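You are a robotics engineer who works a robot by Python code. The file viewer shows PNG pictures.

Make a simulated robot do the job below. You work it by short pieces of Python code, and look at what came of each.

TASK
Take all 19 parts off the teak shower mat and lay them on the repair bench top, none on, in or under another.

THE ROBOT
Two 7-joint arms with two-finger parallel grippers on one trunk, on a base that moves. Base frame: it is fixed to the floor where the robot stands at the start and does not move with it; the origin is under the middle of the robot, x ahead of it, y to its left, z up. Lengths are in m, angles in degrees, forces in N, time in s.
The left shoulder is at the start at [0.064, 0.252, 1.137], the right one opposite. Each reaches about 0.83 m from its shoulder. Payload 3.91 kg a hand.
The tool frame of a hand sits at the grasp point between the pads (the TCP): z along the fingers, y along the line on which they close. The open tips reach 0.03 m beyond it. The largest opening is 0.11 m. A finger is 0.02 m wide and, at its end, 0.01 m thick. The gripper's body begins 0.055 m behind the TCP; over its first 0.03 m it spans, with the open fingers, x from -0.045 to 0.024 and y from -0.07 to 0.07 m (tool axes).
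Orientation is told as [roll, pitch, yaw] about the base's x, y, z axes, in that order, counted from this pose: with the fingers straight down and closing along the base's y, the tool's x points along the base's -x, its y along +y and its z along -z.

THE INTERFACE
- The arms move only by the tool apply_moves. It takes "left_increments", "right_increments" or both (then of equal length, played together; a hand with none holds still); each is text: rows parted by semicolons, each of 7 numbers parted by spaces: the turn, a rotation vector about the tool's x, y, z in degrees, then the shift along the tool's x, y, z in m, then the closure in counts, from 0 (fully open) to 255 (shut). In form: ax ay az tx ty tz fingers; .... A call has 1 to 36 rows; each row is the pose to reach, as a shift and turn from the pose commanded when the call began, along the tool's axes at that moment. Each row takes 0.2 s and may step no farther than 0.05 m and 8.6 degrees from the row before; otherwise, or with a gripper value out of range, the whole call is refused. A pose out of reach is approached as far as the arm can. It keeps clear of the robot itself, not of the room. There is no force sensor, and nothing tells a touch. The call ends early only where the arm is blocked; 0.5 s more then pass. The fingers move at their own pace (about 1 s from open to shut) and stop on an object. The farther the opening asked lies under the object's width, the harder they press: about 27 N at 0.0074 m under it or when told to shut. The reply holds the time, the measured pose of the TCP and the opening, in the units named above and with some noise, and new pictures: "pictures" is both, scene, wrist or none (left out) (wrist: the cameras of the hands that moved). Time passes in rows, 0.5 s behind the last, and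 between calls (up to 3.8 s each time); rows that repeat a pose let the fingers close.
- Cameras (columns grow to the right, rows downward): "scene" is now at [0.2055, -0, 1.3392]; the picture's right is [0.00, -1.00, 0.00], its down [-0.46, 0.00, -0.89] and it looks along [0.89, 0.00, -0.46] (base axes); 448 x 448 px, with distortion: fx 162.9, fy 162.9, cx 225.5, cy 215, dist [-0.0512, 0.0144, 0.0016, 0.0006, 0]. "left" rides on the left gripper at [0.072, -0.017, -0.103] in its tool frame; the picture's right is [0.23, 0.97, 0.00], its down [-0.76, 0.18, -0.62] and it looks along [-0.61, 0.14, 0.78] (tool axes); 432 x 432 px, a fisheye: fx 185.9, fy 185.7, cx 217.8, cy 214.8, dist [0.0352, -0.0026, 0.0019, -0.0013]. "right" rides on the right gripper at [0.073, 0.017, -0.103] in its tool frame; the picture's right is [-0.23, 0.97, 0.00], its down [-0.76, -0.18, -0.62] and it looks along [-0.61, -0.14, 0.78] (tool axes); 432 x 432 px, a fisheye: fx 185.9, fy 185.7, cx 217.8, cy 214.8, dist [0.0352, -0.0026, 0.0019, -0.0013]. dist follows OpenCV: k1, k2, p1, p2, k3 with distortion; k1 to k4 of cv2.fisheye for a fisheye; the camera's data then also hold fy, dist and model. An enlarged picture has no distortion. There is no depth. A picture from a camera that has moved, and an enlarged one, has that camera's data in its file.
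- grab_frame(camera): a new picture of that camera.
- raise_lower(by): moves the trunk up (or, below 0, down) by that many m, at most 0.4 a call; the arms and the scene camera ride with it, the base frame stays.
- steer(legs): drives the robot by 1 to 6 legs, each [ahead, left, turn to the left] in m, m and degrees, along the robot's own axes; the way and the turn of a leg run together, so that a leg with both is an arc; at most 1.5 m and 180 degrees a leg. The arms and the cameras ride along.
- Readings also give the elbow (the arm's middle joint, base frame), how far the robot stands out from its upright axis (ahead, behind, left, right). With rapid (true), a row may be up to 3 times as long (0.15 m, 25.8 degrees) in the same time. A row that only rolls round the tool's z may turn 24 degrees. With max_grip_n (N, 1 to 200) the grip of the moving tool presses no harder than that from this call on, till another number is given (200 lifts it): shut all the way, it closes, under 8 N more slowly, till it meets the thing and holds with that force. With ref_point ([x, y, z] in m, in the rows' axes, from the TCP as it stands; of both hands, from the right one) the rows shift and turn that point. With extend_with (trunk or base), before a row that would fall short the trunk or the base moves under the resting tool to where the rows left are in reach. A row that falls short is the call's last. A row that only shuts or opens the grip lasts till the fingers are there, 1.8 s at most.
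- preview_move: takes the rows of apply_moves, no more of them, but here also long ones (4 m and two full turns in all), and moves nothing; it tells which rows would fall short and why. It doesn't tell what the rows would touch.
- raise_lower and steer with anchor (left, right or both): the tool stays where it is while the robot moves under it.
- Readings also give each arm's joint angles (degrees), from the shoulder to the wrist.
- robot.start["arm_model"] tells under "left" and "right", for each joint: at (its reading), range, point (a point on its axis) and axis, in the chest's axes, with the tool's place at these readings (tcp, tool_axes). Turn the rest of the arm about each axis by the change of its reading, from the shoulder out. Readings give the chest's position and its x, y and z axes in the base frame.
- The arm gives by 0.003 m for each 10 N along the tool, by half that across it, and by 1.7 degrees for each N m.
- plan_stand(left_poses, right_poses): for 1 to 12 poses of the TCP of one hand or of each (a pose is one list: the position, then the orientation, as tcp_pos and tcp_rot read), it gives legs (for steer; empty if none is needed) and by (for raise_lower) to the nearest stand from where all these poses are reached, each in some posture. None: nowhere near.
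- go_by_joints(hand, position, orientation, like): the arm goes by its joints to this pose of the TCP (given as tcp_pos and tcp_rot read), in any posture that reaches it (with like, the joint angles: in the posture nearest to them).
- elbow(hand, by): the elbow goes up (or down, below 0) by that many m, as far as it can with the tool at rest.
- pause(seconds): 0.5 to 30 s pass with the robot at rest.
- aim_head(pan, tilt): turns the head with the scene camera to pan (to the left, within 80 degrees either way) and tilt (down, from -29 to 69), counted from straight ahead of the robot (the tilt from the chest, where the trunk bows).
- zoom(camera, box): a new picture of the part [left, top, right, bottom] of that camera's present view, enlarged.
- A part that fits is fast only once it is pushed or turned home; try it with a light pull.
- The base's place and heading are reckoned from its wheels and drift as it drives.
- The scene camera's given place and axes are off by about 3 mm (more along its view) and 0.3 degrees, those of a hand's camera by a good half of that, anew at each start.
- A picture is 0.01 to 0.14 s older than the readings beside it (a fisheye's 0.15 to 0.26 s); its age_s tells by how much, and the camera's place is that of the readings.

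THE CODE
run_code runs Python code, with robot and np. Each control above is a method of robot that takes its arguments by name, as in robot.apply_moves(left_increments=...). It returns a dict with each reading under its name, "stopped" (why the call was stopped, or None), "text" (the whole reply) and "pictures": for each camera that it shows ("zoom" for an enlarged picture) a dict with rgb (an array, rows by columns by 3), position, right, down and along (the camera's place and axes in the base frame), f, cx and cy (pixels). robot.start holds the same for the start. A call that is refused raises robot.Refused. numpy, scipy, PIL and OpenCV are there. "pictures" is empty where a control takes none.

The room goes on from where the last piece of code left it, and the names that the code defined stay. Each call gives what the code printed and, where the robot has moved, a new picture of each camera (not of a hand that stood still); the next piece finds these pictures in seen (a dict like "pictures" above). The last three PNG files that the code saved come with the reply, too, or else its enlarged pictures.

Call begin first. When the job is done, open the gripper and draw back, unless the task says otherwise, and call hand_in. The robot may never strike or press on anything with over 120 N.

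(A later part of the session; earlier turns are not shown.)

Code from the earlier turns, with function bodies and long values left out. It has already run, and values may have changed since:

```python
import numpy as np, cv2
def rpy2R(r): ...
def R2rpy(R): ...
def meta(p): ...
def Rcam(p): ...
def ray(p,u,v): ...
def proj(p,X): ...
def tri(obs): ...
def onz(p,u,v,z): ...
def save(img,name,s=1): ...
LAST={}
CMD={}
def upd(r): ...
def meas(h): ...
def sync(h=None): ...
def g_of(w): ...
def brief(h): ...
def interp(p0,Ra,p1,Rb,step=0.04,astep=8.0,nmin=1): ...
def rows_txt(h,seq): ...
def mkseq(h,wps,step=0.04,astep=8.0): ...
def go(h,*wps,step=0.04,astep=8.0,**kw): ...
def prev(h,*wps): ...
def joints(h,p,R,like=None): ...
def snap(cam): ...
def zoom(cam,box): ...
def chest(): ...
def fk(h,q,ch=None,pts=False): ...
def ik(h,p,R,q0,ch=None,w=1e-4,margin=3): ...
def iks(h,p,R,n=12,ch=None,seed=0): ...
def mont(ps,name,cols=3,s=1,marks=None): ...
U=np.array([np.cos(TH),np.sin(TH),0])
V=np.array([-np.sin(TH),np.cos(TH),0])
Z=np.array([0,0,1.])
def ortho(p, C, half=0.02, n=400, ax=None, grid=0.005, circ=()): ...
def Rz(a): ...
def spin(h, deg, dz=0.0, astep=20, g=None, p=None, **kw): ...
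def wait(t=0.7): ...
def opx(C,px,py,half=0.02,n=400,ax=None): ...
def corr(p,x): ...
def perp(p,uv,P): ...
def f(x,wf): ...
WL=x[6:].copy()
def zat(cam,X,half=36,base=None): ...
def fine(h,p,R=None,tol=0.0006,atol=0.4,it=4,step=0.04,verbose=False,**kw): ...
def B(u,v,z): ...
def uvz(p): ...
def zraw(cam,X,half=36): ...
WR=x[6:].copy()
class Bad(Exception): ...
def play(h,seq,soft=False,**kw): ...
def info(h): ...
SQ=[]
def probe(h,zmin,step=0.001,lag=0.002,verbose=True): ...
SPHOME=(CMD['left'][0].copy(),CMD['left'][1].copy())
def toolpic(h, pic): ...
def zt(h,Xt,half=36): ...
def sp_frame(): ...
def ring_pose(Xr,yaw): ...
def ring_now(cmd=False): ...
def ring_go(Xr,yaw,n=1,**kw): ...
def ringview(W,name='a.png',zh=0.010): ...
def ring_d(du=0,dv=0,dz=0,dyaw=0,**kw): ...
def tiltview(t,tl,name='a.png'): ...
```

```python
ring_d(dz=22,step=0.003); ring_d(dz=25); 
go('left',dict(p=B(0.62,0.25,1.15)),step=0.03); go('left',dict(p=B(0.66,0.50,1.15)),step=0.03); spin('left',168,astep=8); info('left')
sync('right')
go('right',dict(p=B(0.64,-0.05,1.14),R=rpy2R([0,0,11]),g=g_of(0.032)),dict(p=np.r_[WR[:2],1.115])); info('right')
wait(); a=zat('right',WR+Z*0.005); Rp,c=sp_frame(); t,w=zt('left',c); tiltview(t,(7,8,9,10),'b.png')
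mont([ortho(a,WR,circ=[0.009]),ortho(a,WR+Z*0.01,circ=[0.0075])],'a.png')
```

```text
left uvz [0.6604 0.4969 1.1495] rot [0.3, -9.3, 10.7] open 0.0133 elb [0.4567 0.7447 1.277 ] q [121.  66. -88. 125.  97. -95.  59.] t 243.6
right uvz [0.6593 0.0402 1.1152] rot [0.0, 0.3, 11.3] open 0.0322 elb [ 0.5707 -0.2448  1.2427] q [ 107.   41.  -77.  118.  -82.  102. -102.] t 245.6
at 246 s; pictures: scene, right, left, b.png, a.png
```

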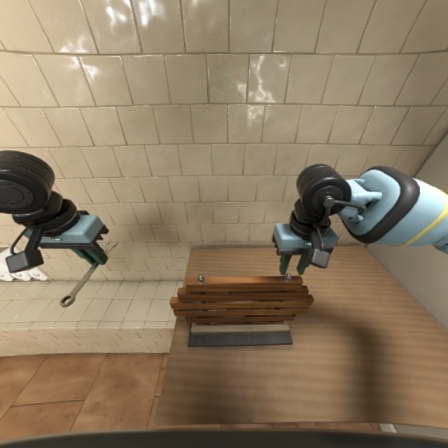

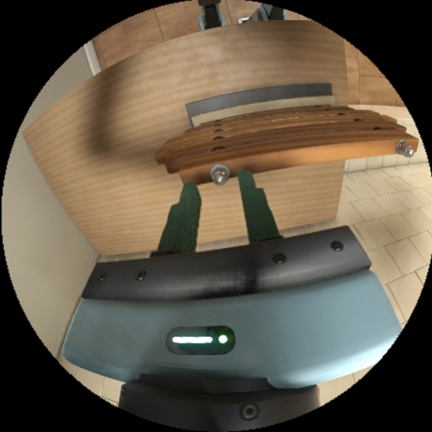

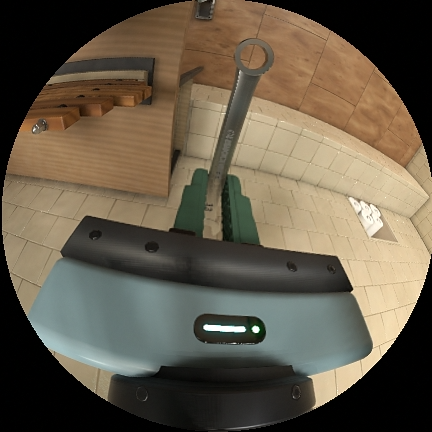

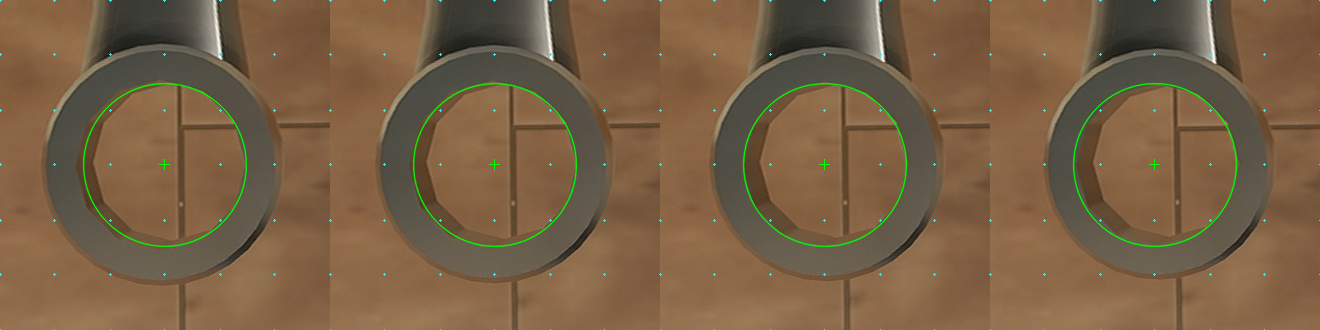

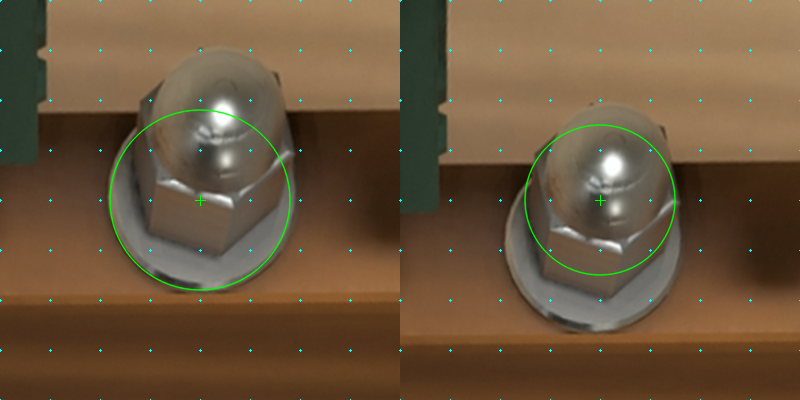

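```python
def yaw_of(h): return R2rpy(CMD[h][1])[2]
spin('right',-212-yaw_of('right'),astep=20); 
go('right',dict(p=np.r_[WR[:2],1.10])); wait(0.5); sync('right')
go('right',dict(p=np.r_[WR[:2],1.0885],R=rpy2R([0,0,-212])),dict(),step=0.006); wait(); info('right')
a=zat('right',WR+Z*0.005)
p,R=meas('right')
mont([ortho(a,WR,circ=[0.009]),ortho(a,np.r_[p[:2],WR[2]+0.01],circ=[0.0075]),zat('scene',WR+Z*0.01,half=20)],'a.png'); print(np.round((uvz(p)-uvz(WR))*1000,1))
```

```text
right uvz [0.662  0.0436 1.0908] rot [-0.1, -0.1, 148.1] open 0.0322 elb [ 0.5628 -0.2506  1.2666] q [114.  42. -90. 119. -82.  91. 120.] t 252.3
[ 0.5  1.5 36.6]
at 252 s; pictures: scene, right, a.png
```

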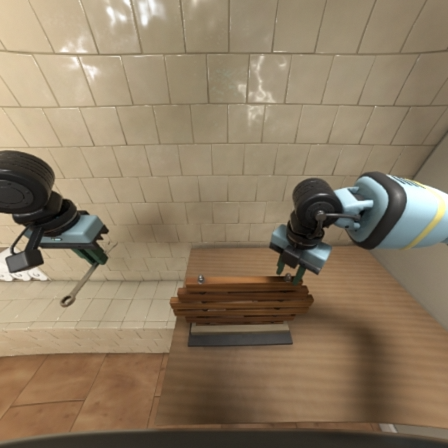

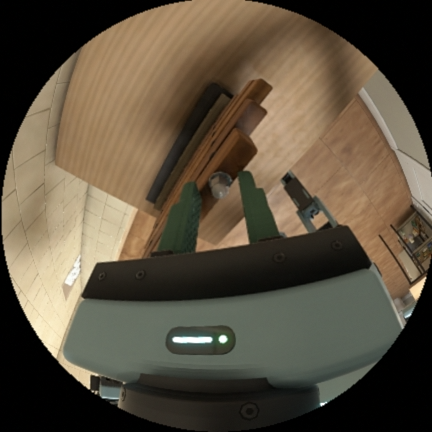

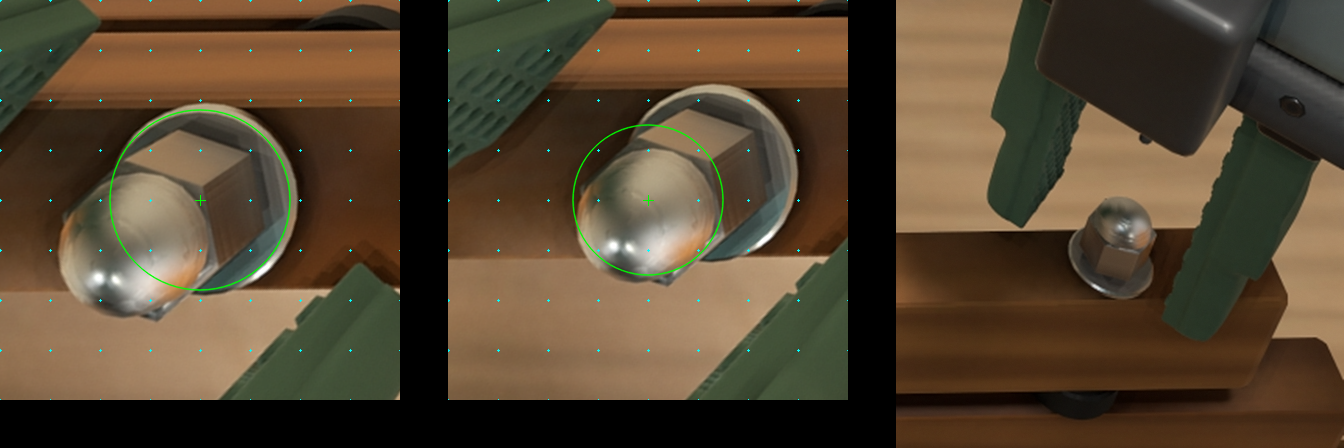

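```python
go('right',dict(d=-0.0025*Z-0.001*V)); go('right',dict(g=255)); wait(0.5); info('right')
for i in range(3):
    spin('right',15,astep=7.5); print(LAST['right_opening'],np.round((uvz(meas('right')[0])-uvz(WR))*1000,1),LAST['right_tcp_rot'])
wait(0.5); a=zat('right',WR+Z*0.005)
mont([a,zat('scene',WR+Z*0.01,half=20)],'a.png')
```

```text
right uvz [0.6623 0.0417 1.0862] rot [0.0, 0.0, 148.1] open 0.0122 elb [ 0.5674 -0.249   1.2637] q [114.  42. -91. 119. -82.  91. 120.] t 254.1
0.0122 [ 0.7 -0.2 32. ] [0.2, 0.2, 163.0]
0.012 [ 0.7 -0.1 32. ] [0.2, 0.2, 178.0]
0.012 [ 0.7  0.  32.1] [0.3, 0.0, -167.2]
at 257 s; pictures: scene, right, a.png
```

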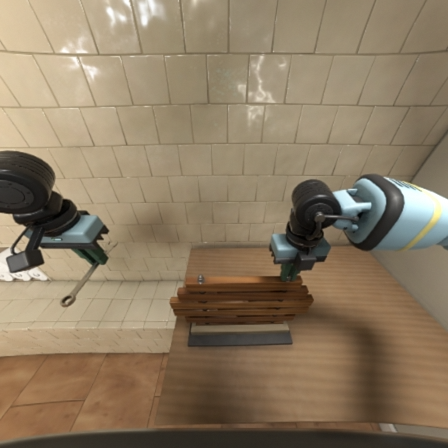

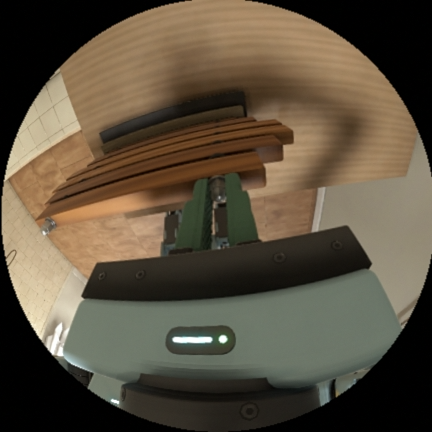

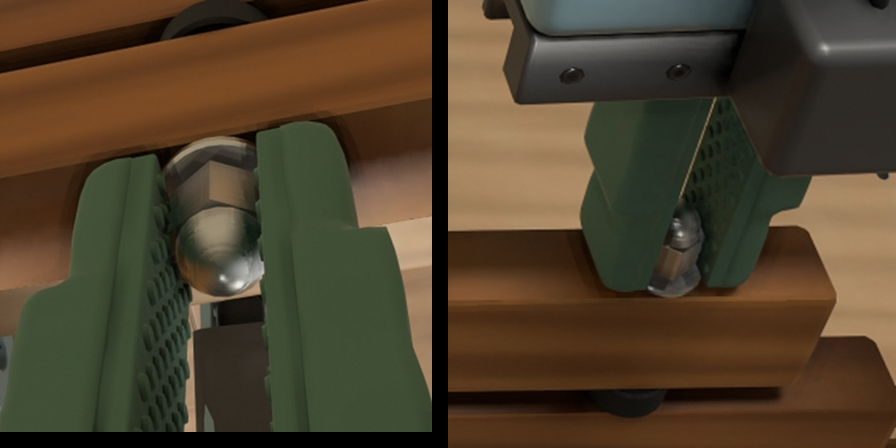

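```python
PITCH=0.00125
def pulltest(h,W,d=0.004):
    z0=meas(h)[0][2]; a0=zat(h,W+Z*0.005)
    go(h,dict(d=Z*d,n=2),dict()); z1=meas(h)[0][2]; a1=zat(h,W+Z*0.005); s=zat('scene',W+Z*0.01,half=20)
    print('pull: rose %.1f mm'%((z1-z0)*1000),'open',LAST[h+'_opening'],'z',round((z1-W[2])*1000,1))
    return z1-z0,[a0,a1,s]
TURN={'right':45+72,'left':100}
spin('right',235,dz=235/360*PITCH,astep=16); TURN['right']+=235; wait(0.5); info('right')
dz,ims=pulltest('right',WR); mont(ims,'a.png')
if dz<0.002: go('right',dict(d=-Z*0.004,n=2))
```

```text
right uvz [0.6621 0.0407 1.087 ] rot [0.0, 0.1, 68.3] open 0.012 elb [ 0.5713 -0.2502  1.2331] q [ 106.   41.  -82.  119.  -85.   98. -159.] t 261.6
pull: rose 0.1 mm open 0.012 z 32.9
at 263 s; pictures: scene, right, a.png
```

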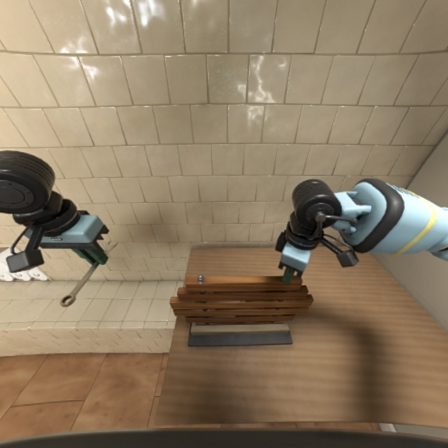

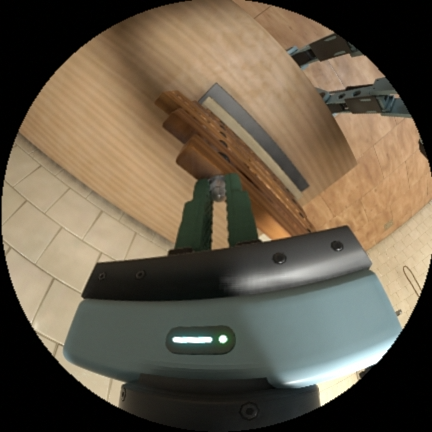

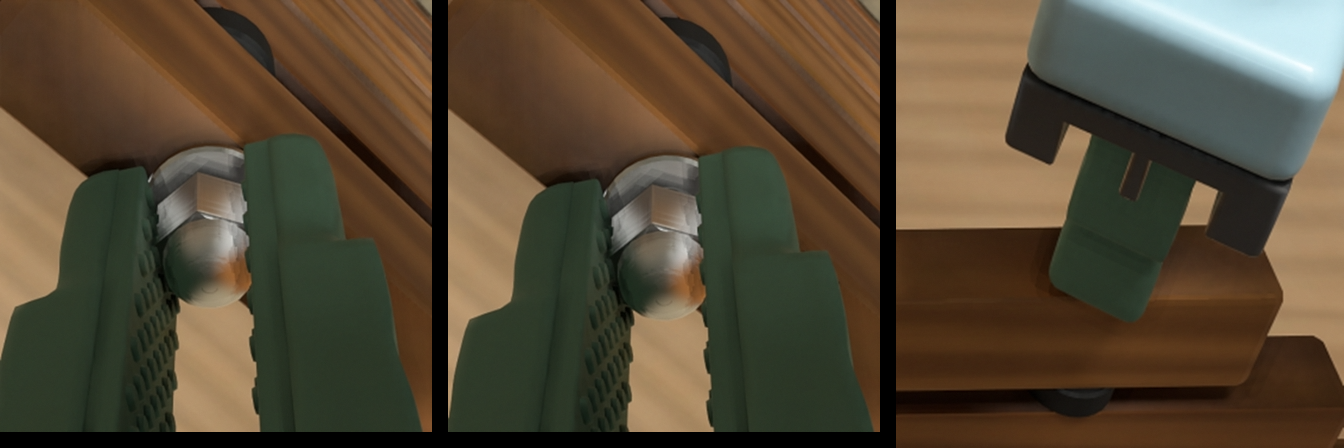

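```python
def stroke(h,W,deg=300,key=None):
    key=key or h
    go(h,dict(g=g_of(0.028))); go(h,dict(d=Z*0.002))
    spin(h,-deg,astep=22); go(h,dict(d=-Z*0.002),dict())
    e=np.round((uvz(meas(h)[0])-uvz(W))*1000,1)
    go(h,dict(g=255)); wait(0.5); o0=LAST[h+'_opening']
    if o0>0.0130 or o0<0.011: print('odd opening',o0); return None,[]
    spin(h,deg,dz=deg/360*PITCH,astep=18); TURN[key]+=deg; wait(0.5)
    print('turn',TURN[key],'start',e,o0,'end',np.round((uvz(meas(h)[0])-uvz(W))*1000,1),LAST[h+'_opening'],LAST[h+'_joint angles'][6])
    dz,ims=pulltest(h,W)
    if dz<0.002: go(h,dict(d=-Z*0.004,n=2))
    return dz,ims
allims=[]
for k in range(3):
    dz,ims=stroke('right',WR); allims+=ims
    if dz is None or dz>=0.002: break
mont(allims,'a.png',s=0.8)
```

```text
turn 652 start [ 0.9  1.1 32.3] 0.0121 end [ 0.8  0.2 33.1] 0.0121 -158.9
pull: rose 0.0 mm open 0.0121 z 33.1
turn 952 start [-0.5  0.7 34.3] 0.0123 end [ 1.6  0.8 34.1] 0.0123 -159.1
pull: rose 0.2 mm open 0.0123 z 34.3
turn 1252 start [-0.1 -0.1 34.4] 0.0122 end [ 0.6  0.2 35.6] 0.0122 -159.0
pull: rose 0.7 mm open 0.0122 z 36.3
at 302 s; pictures: scene, a.png
```

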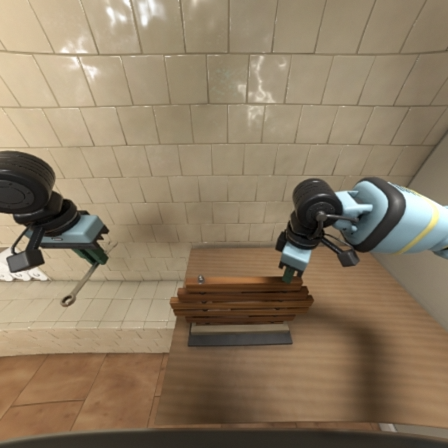

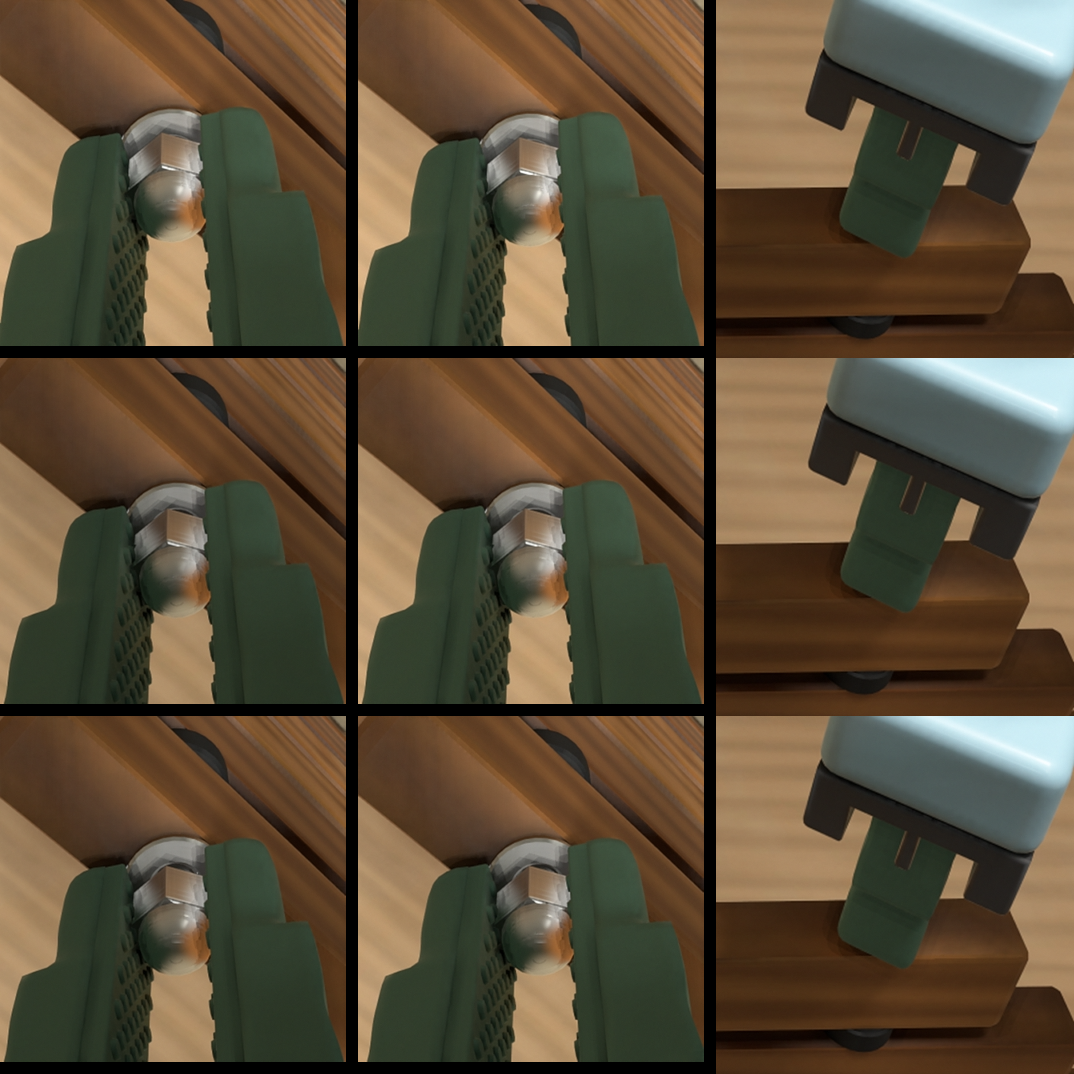

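```python
allims=[]
for k in range(3):
    dz,ims=stroke('right',WR); allims+=ims
    if dz is None or dz>=0.002: break
mont(allims,'a.png',s=0.8)
```

```text
turn 1552 start [ 0.5  1.1 35.9] 0.0122 end [ 0.9 -0.  36.3] 0.0122 -159.0
pull: rose 3.8 mm open 0.0122 z 40.1
at 315 s; pictures: scene, right, a.png
```

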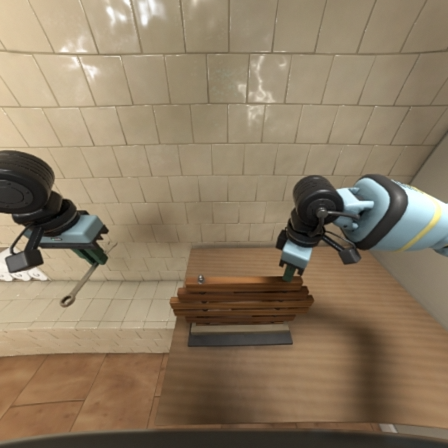

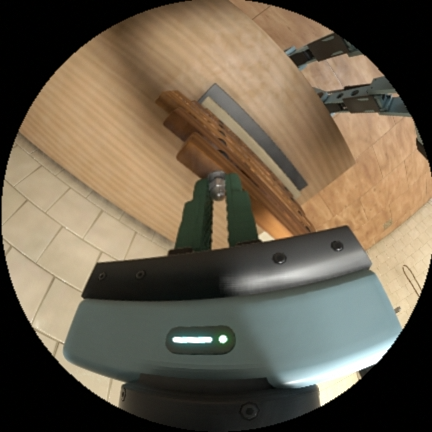

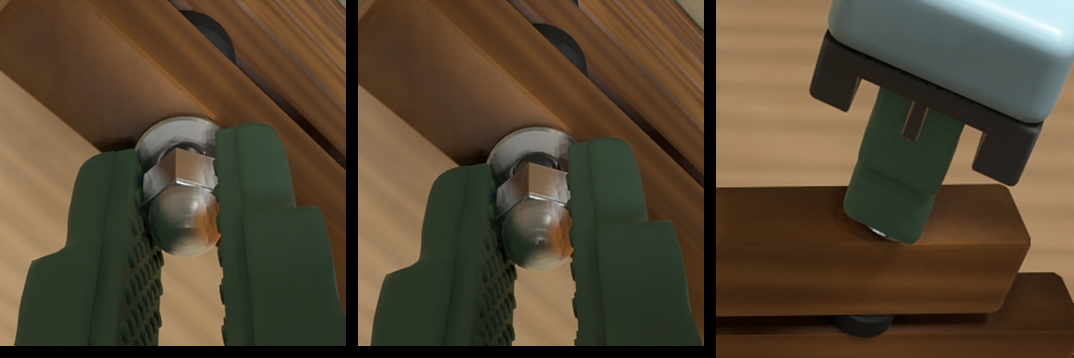

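```python
go('right',dict(d=Z*0.03),step=0.01); wait(0.5)
a=zat('right',WR+Z*0.01,half=45); s=zat('scene',WR+Z*0.01,half=20)
spin('right',-57)
wp=[dict(p=B(0.62,-0.14,1.10)),dict(p=B(0.55,-0.15,0.92)),dict(p=B(0.495,-0.10,0.83))]
print(prev('right',*wp,dict(p=B(0.495,-0.10,0.79))))
mont([a,s],'a.png')
```

```text
every row is in reach
at 318 s; pictures: scene, right, a.png
```

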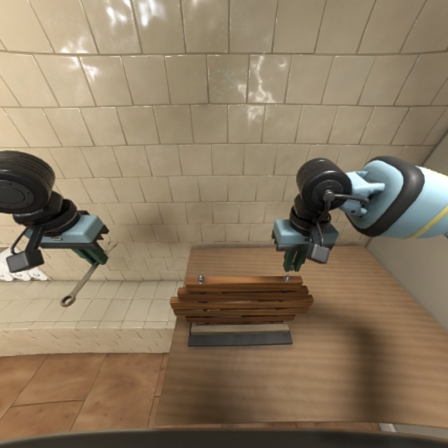

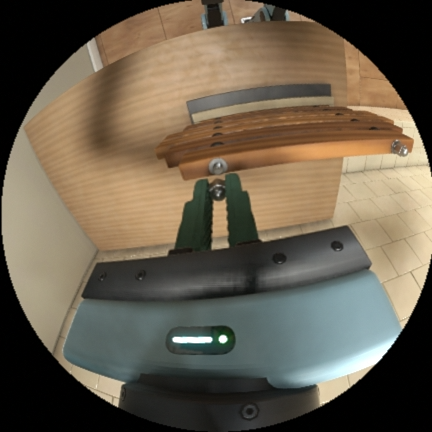

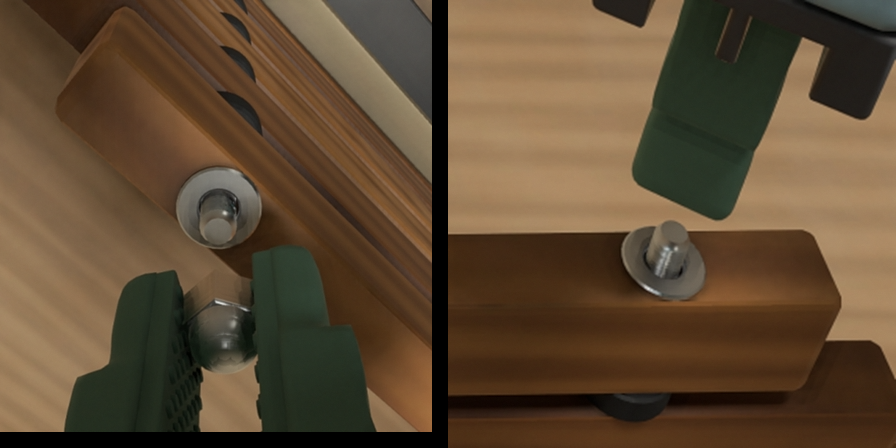

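```python
go('right',*wp,step=0.03); wait(0.5); info('right'); sync('right')
go('right',dict(p=B(0.495,-0.10,0.798),R=rpy2R([0,0,11])),dict(),step=0.01)
log=probe('right',0.786,lag=0.0015); info('right')
a0=zat('right',B(0.495,-0.10,0.765))
```

```text
right uvz [ 0.4958 -0.1005  0.831 ] rot [-0.2, -0.1, 11.1] open 0.0122 elb [ 0.4012 -0.3624  1.1566] q [  73.   73. -107.  137. -134.   68. -106.] t 323.0
[(0.797, 0.796), (0.796, 0.7951), (0.795, 0.792), (0.794, 0.7927), (0.793, 0.7921), (0.792, 0.7921), (0.791, 0.7908), (0.79, 0.7908)]
right uvz [ 0.4957 -0.0989  0.7908] rot [0.3, -0.2, 11.0] open 0.0122 elb [ 0.4159 -0.351   1.1351] q [  71.   69. -110.  132. -138.   63. -104.] t 327.9
at 328 s; pictures: scene, right, 601_zoom.png
```

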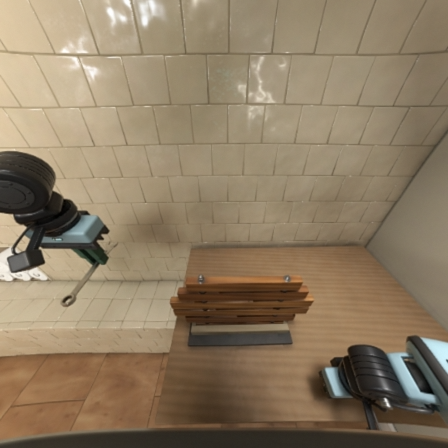

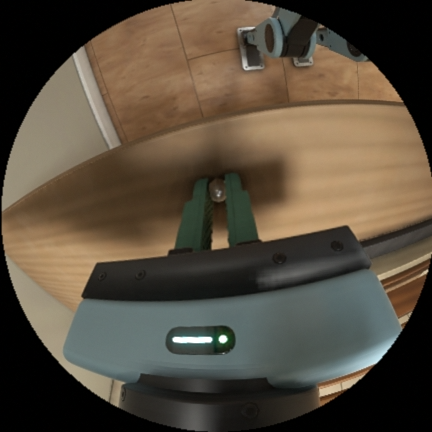

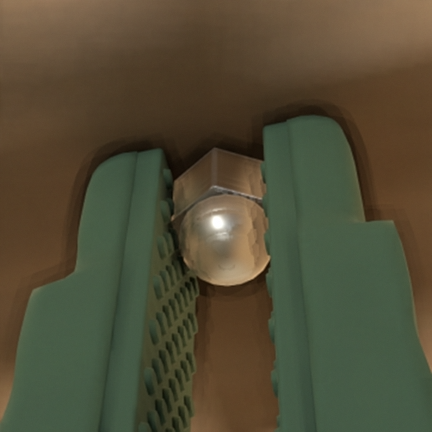

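```python
go('right',dict(g=g_of(0.03)),dict()); go('right',dict(d=Z*0.04),step=0.015); wait(0.5)
n1=zat('right',B(0.495,-0.10,0.765))
go('left',dict(p=B(0.68,0.58,1.15)),step=0.03)
go('right',dict(p=B(0.55,-0.15,0.92)),dict(p=B(0.62,-0.14,1.12)),dict(p=B(0.64,0.0,1.135)),dict(p=np.r_[WL[:2],1.12])); wait(); info('right')
a=zat('right',WL+Z*0.005)
mont([n1,ortho(a,WL,circ=[0.009]),ortho(a,WL+Z*0.01,circ=[0.0075])],'a.png')
```

```text
right uvz [0.6611 0.2611 1.1184] rot [0.1, 0.0, 10.9] open 0.0302 elb [ 0.6311 -0.0457  1.2789] q [114.   4. -86.  93. -81.  94. -90.] t 336.5
at 336 s; pictures: scene, right, left, a.png
```

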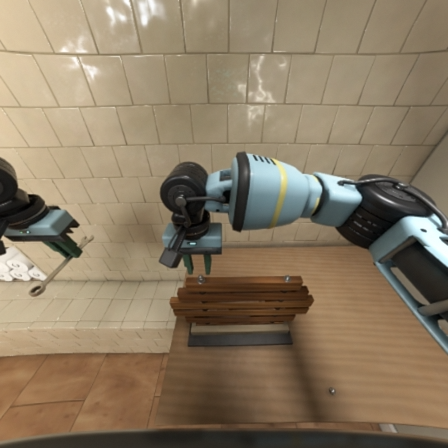

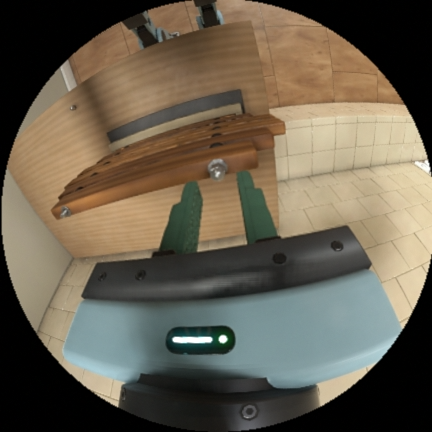

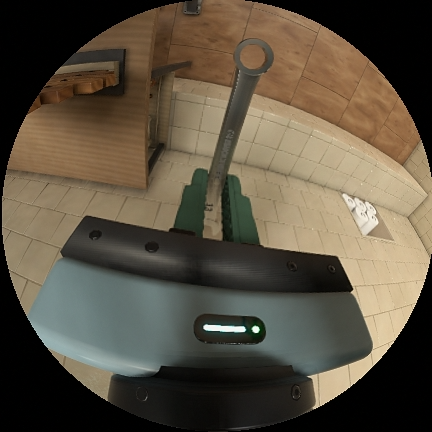

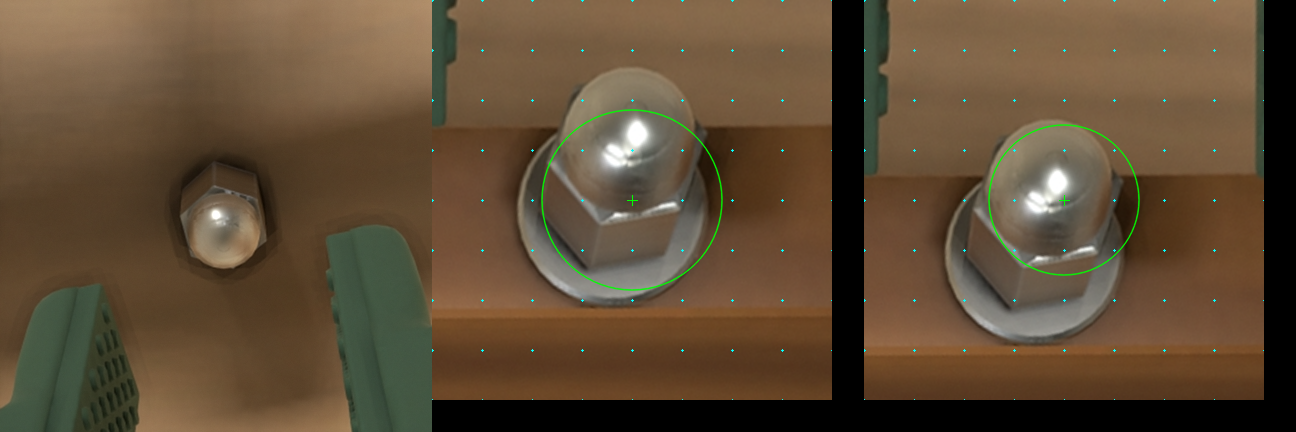

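```python
WL2=WL+0.0015*V-0.0005*U
spin('right',-189.5-yaw_of('right'),astep=20)
go('right',dict(p=np.r_[WL2[:2],1.10])); wait(0.5); sync('right')
go('right',dict(p=np.r_[WL2[:2],1.088],R=rpy2R([0,0,-189.5])),dict(),step=0.006); wait(0.5)
p,R=meas('right'); print(np.round((uvz(p)-uvz(WL2))*1000,1))
a=zat('right',WL2+Z*0.005)
mont([ortho(a,WL2,circ=[0.009]),ortho(a,np.r_[p[:2],WL2[2]+0.01],circ=[0.0075]),zat('scene',WL2+Z*0.01,half=20)],'a.png')
```

```text
[ 0.4  1.9 34.3]
at 342 s; pictures: scene, right, a.png
```

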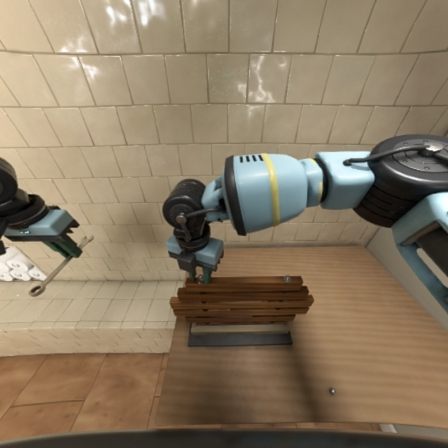

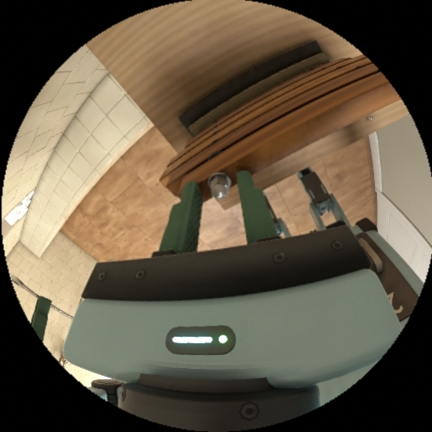

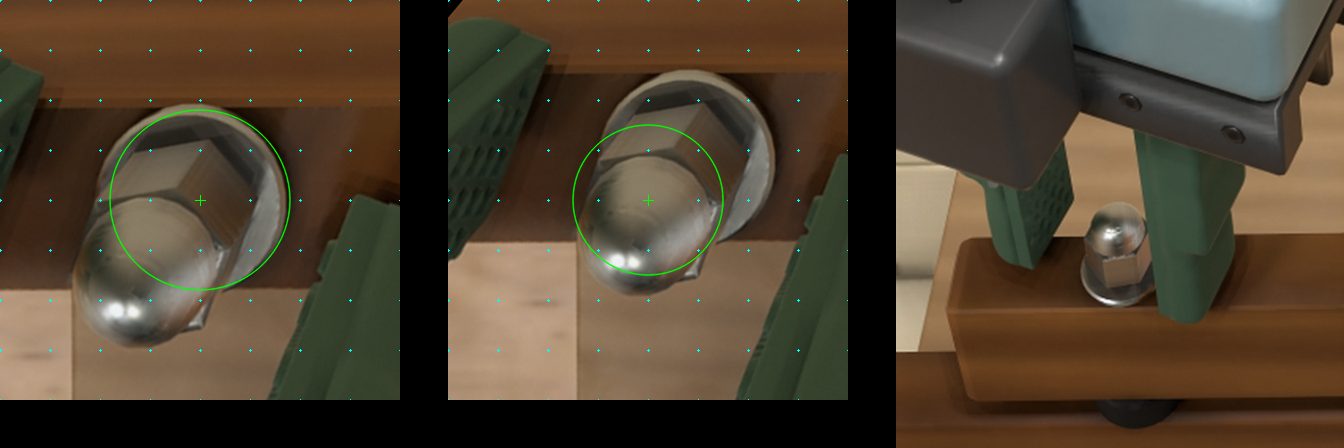

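```python
go('right',dict(d=-0.001*Z-0.001*V)); go('right',dict(g=255)); wait(0.5); print(LAST['right_opening'])
ok=True
for i in range(2):
    spin('right',15,astep=7.5); print(LAST['right_opening'],np.round((uvz(meas('right')[0])-uvz(WL2))*1000,1),LAST['right_tcp_rot'])
    ok=ok and LAST['right_opening']<0.0128
allims=[]
if ok:
    spin('right',238,dz=268/360*PITCH,astep=16); TURN['left']+=268; wait(0.5); info('right')
    for k in range(3):
        dz,ims=stroke('right',WL2,key='left'); allims+=ims
        if dz is None or dz>=0.002: break
    mont(allims,'a.png',s=0.8)
```

```text
0.0125
0.0125 [-0.9 -1.  33.6] [0.1, 0.3, -174.3]
0.0123 [-0.4 -1.1 33.6] [0.2, 0.2, -159.5]
right uvz [0.6591 0.263  1.0879] rot [-0.4, -0.1, 78.5] open 0.0123 elb [ 0.6299 -0.0465  1.2628] q [ 111.    4.  -88.   95.  -84.   92. -157.] t 350.8
turn 668 start [-1.   0.1 34.1] 0.0123 end [-0.1 -0.5 35.3] 0.0123 -157.0
pull: rose 0.3 mm open 0.0123 z 35.6
turn 968 start [-0.3 -0.1 34.4] 0.012 end [-0.5  1.  35.8] 0.012 -156.8
pull: rose 1.7 mm open 0.012 z 37.5
turn 1268 start [-0.9  1.3 36.7] 0.0123 end [-2.1  0.6 38.8] 0.0123 -156.5
pull: rose -0.8 mm open 0.0123 z 38.0
at 392 s; pictures: scene, right, a.png
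```

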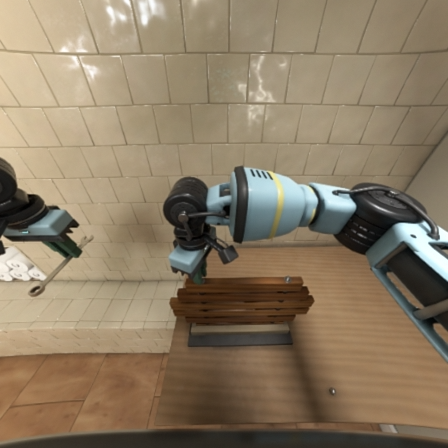

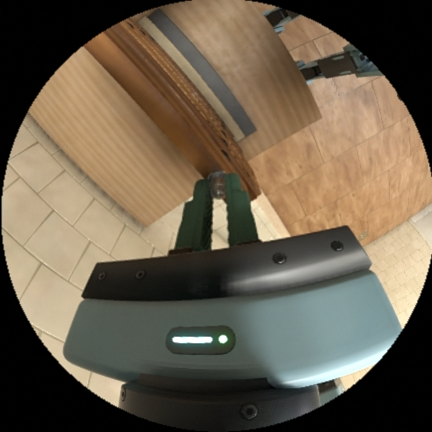

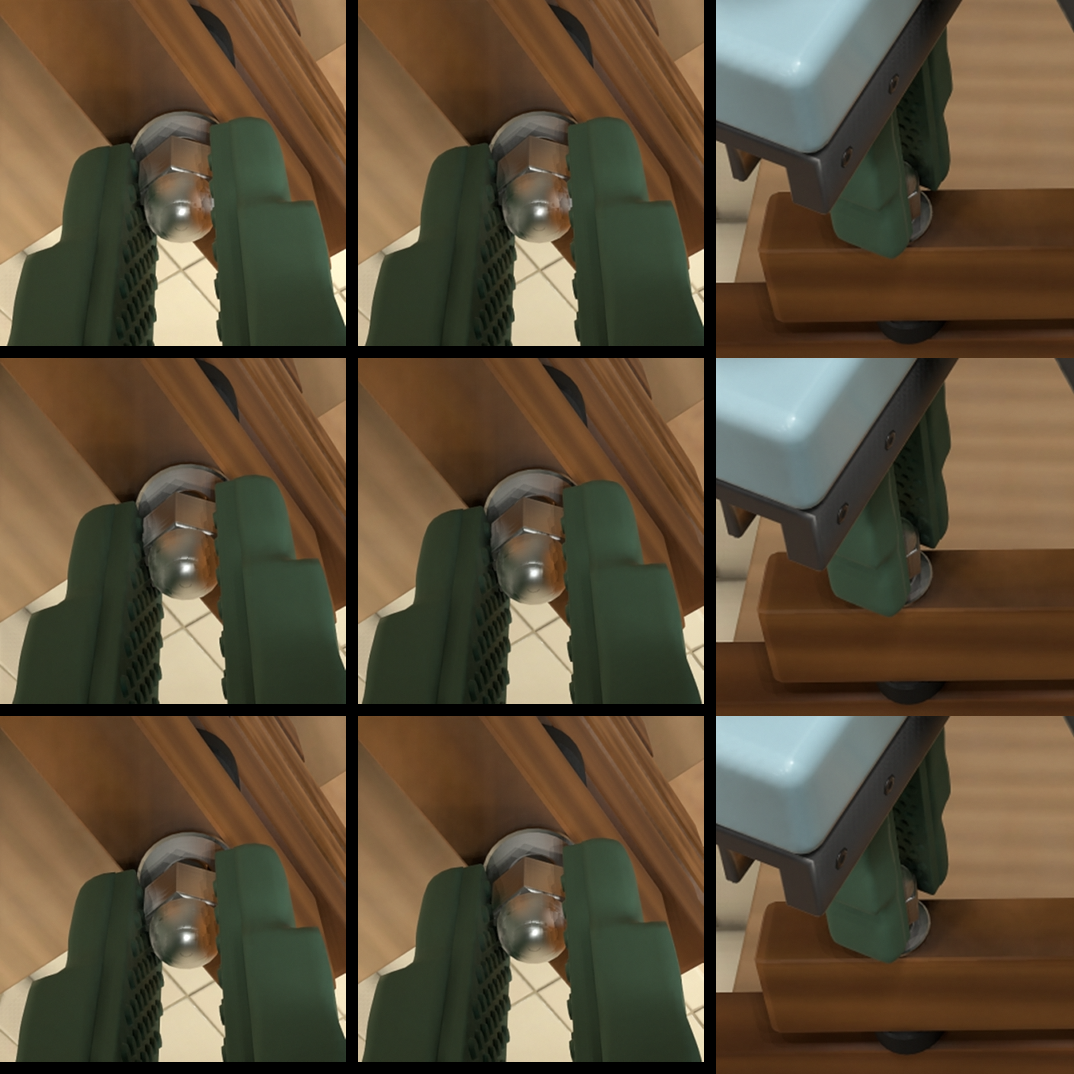

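```python
dz,ims=stroke('right',WL2,key='left'); mont(ims,'a.png')
```

```text
turn 1568 start [-1.2  0.5 37.5] 0.012 end [-0.4  0.1 38.6] 0.012 -156.5
pull: rose 5.6 mm open 0.012 z 44.2
at 404 s; pictures: scene, right, a.png
```

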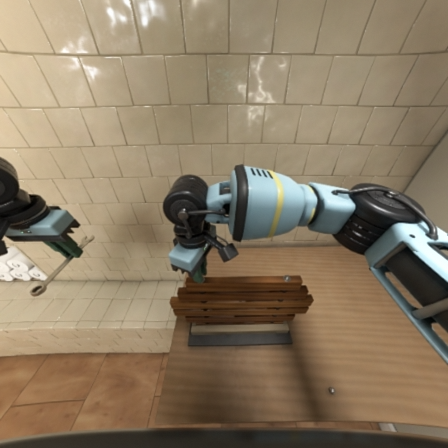

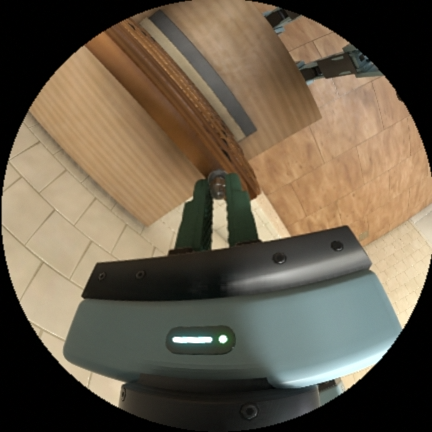

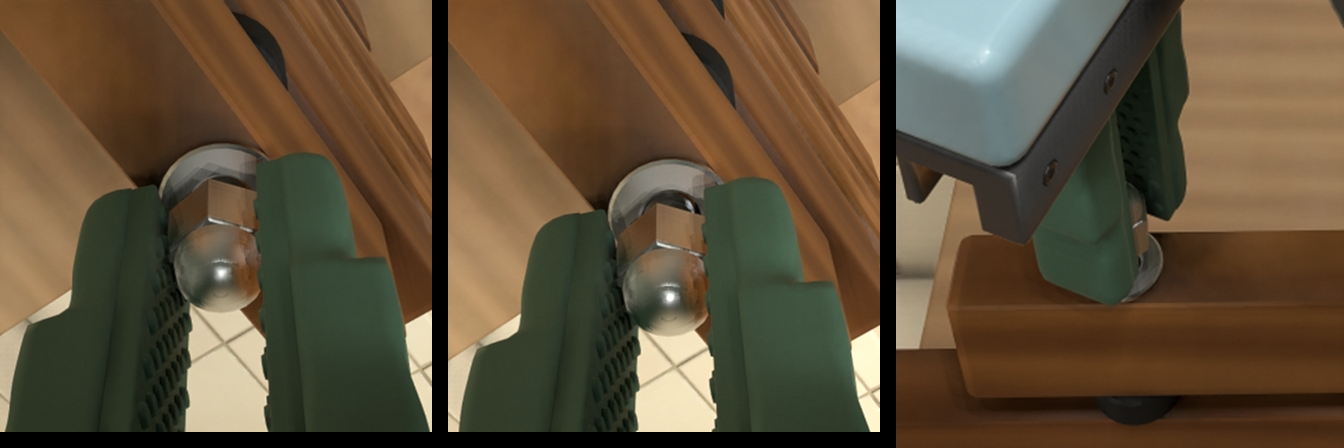

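```python
go('right',dict(d=Z*0.035),step=0.01); spin('right',11-yaw_of('right'))
wp=[dict(p=B(0.64,0.0,1.13)),dict(p=B(0.62,-0.14,1.10)),dict(p=B(0.55,-0.15,0.92)),dict(p=B(0.495,-0.045,0.835))]
t=prev('right',*wp,dict(p=B(0.495,-0.045,0.79))); print(t)
if t.startswith('every'):
    go('right',*wp,step=0.03); wait(0.5); sync('right')
    go('right',dict(p=B(0.495,-0.045,0.799),R=rpy2R([0,0,11])),dict(),step=0.01)
    log=probe('right',0.788,lag=0.0015); info('right')
    a0=zat('right',B(0.495,-0.045,0.765))
```

```text
every row is in reach
[(0.798, 0.7985), (0.797, 0.7969), (0.796, 0.7958), (0.795, 0.7958), (0.794, 0.7933), (0.793, 0.7933), (0.792, 0.7926), (0.791, 0.7925)]
right uvz [ 0.4949 -0.0455  0.7925] rot [-0.2, -0.3, 11.2] open 0.012 elb [ 0.4634 -0.3219  1.1151] q [  74.   59. -114.  132. -139.   68.  -93.] t 417.6
at 418 s; pictures: scene, right, 721_zoom.png
```

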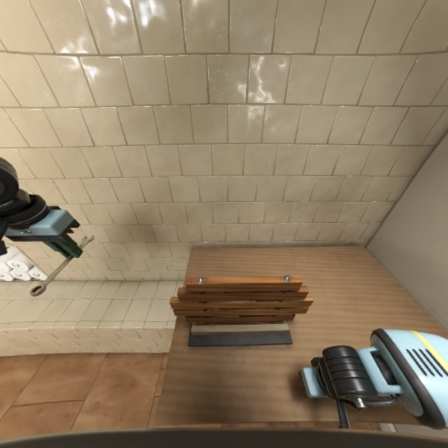

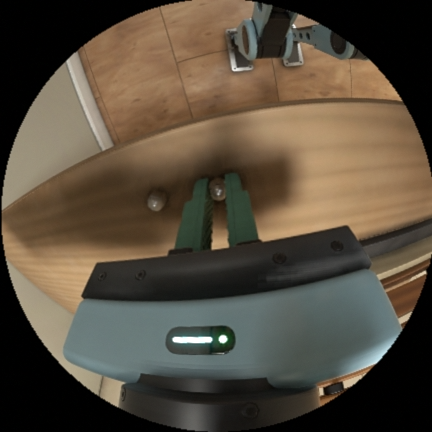

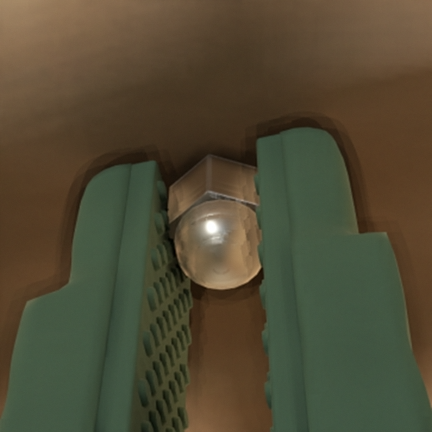

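```python
go('right',dict(g=g_of(0.03)),dict()); go('right',dict(d=Z*0.04),step=0.015); wait(0.5)
n2=zat('right',B(0.495,-0.07,0.765),half=50)
go('right',dict(p=B(0.56,-0.16,0.93)),dict(p=B(0.60,-0.19,1.10)))
go('left',dict(p=B(0.76,0.52,1.14)),step=0.03)
upd(robot.raise_lower(by=-0.10)); wait(); sync(); info('left'); info('right'); print(LAST['chest position'])
Rh=rpy2R([0,-9,8.5])
wp=[dict(p=B(0.86,0.46,0.98),R=Rh),dict(p=B(0.89,0.36,0.90)),dict(p=SPHOME[0]+Z*0.04)]
print(prev('left',*wp)); go('left',*wp,step=0.025); wait(); info('left')
mont([n2],'a.png')
```

```text
left uvz [0.7594 0.5169 1.0403] rot [-0.2, -9.4, 11.0] open 0.0133 elb [0.5437 0.7132 1.0775] q [ 103.   56.  -49.  112.   84. -113.   50.] t 426.0
right uvz [ 0.5999 -0.191   0.9992] rot [0.1, 0.0, 10.9] open 0.0301 elb [ 0.3678 -0.3845  1.124 ] q [  87.   89.  -42.  134.  -79.  102. -135.] t 426.0
[0.2753, 0.2589, 1.1256]
every row is in reach
left uvz [0.9094 0.3132 0.8291] rot [0.2, -8.8, 8.2] open 0.0133 elb [0.6519 0.5222 1.0205] q [100.  17. -75.  67.  64. -85.  45.] t 430.2
at 430 s; pictures: scene, right, left, a.png
```

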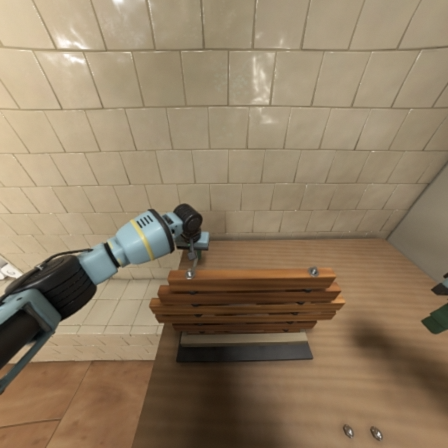

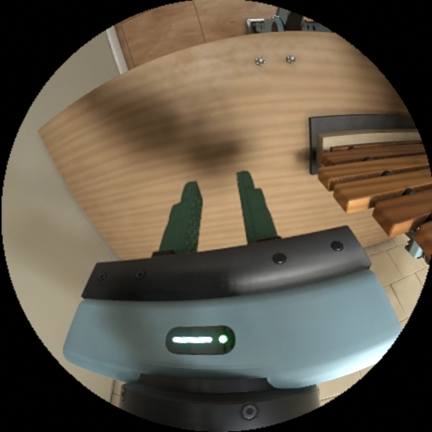

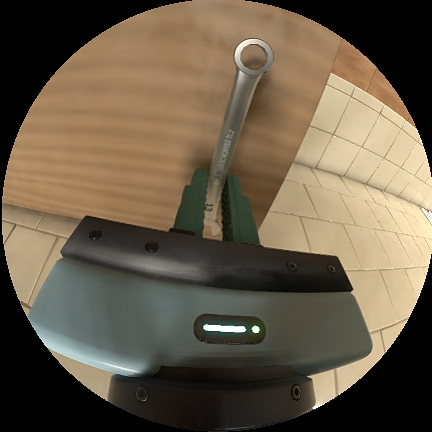

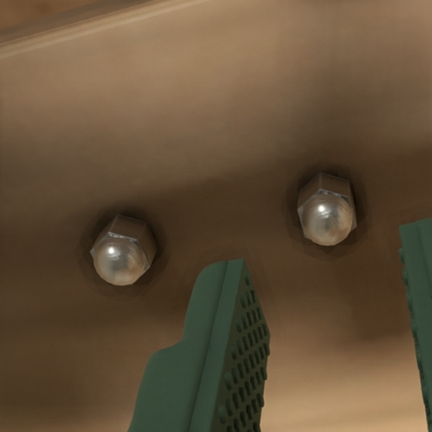

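```python
go('left',dict(p=SPHOME[0]+Z*0.012-0.002*U,R=rpy2R([0,-4,8.5])),step=0.008,astep=2)
log=probe('left',0.7885,step=0.0015,lag=0.002); info('left')
go('left',dict(g=g_of(0.034)),dict()); go('left',dict(d=Z*0.05),step=0.015); wait()
a=zat('left',B(0.89,0.312,0.763),half=70)
mont([ortho(a,B(0.89,0.312,0.763),half=0.1,n=500,grid=0.01),ortho(SQ[1],B(0.89,0.312,0.763),half=0.1,n=500,grid=0.01)],'a.png')
```

```text
[(0.801, 0.7998), (0.7995, 0.7974), (0.798, 0.7965), (0.7965, 0.7944), (0.795, 0.7943), (0.7935, 0.7932), (0.792, 0.7899), (0.7905, 0.7905), (0.789, 0.7904)]
left uvz [0.9086 0.3124 0.7904] rot [-0.1, -4.1, 8.2] open 0.0133 elb [0.6504 0.5027 1.0049] q [ 98.  13. -75.  58.  65. -84.  40.] t 435.5
at 438 s; pictures: scene, left, a.png
```

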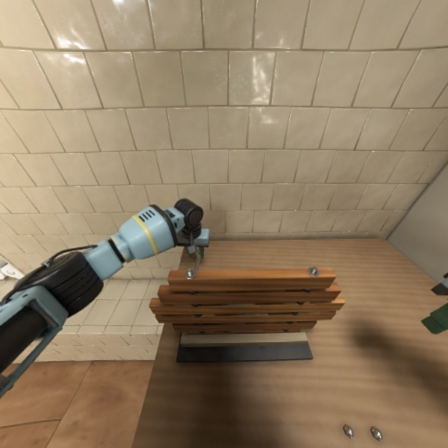

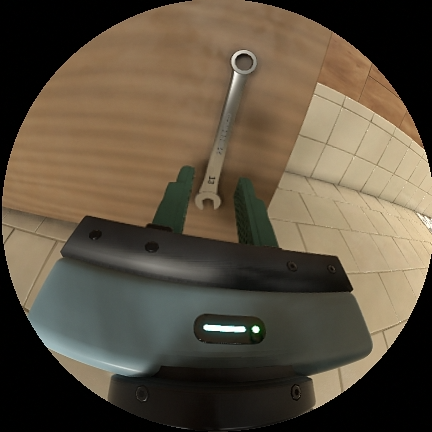

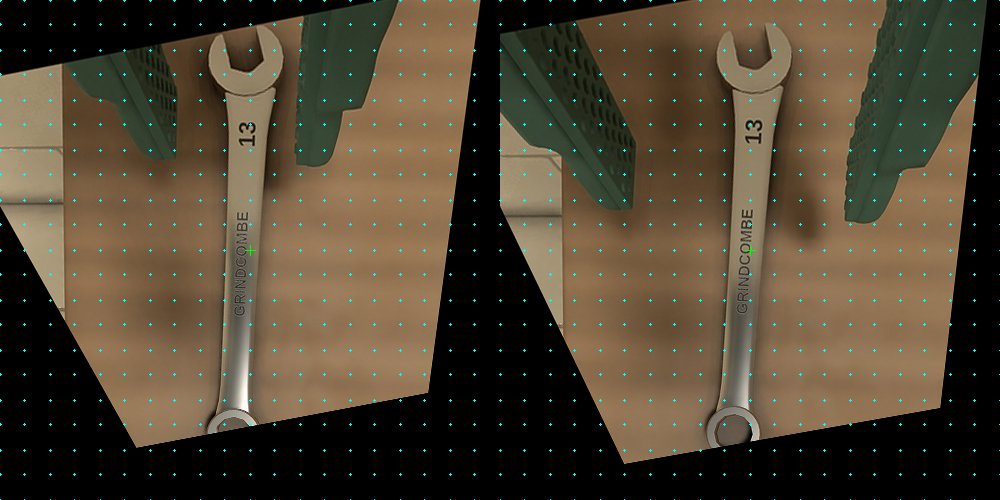

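```python
go('left',dict(p=B(0.89,0.36,0.90),R=rpy2R([0,0,11])),dict(p=B(0.85,0.47,1.0)),dict(p=B(0.72,0.50,1.08)))
go('right',dict(p=B(0.68,-0.17,1.05)))
upd(robot.raise_lower(by=0.05)); 
r=upd(robot.steer(legs=[[-0.12,-0.06,0]])); wait(1.0); sync(); info('left'); info('right'); print(LAST['robot x, y, heading'],uvz(LAST['chest position']))
```

```text
left uvz [0.6016 0.4411 1.1282] rot [0.1, 0.0, 10.9] open 0.0346 elb [0.4205 0.6469 1.1849] q [ 114.   55.  -64.  108.   99. -115.   55.] t 446.3
right uvz [ 0.5595 -0.2298  1.101 ] rot [0.1, 0.0, 10.6] open 0.0301 elb [ 0.3492 -0.4121  1.1554] q [ 101.   68.  -53.  115.  -83.  115. -133.] t 446.3
[0.1227, 0.1656, 10.9] [0.1881 0.1423 1.1761]
at 446 s; pictures: scene, right, left
```

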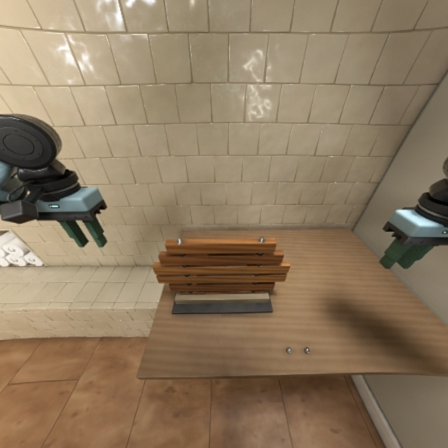

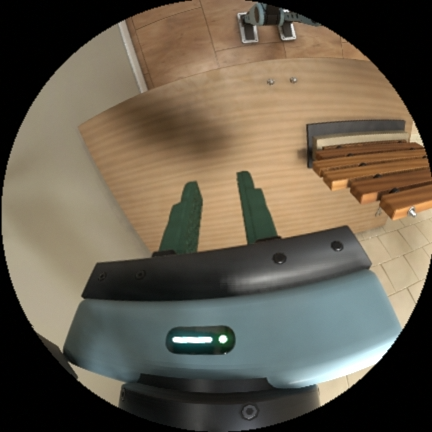

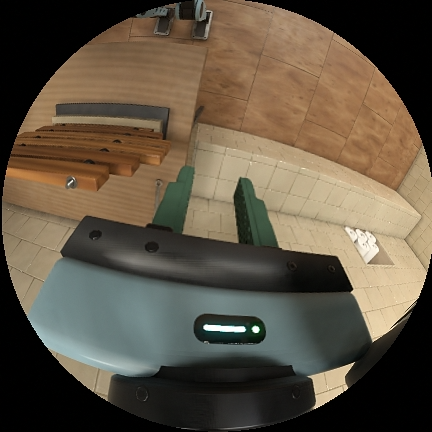

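```python
go('right',dict(p=B(0.62,-0.08,1.12),R=rpy2R([0,0,11])),dict(p=np.r_[WR[:2],1.105]))
go('left',dict(p=np.r_[WL2[:2],1.13],R=rpy2R([0,0,11])),dict(p=np.r_[WL2[:2],1.105])); wait(); info('left'); info('right')
a=zat('right',WR); b=zat('left',WL2)
mont([ortho(b,WL2,circ=[0.009]),ortho(a,WR,circ=[0.009])],'a.png')
```

```text
left uvz [0.6603 0.2611 1.1042] rot [0.1, 0.0, 10.9] open 0.0346 elb [0.5075 0.522  1.2312] q [ 125.   28.  -84.   92.  100. -101.   66.] t 452.1
right uvz [0.6611 0.0413 1.1045] rot [-0.1, 0.0, 11.1] open 0.0301 elb [ 0.5141 -0.2214  1.2398] q [ 126.   24.  -86.   89.  -79.  100. -114.] t 452.1
at 452 s; pictures: scene, right, left, a.png
```

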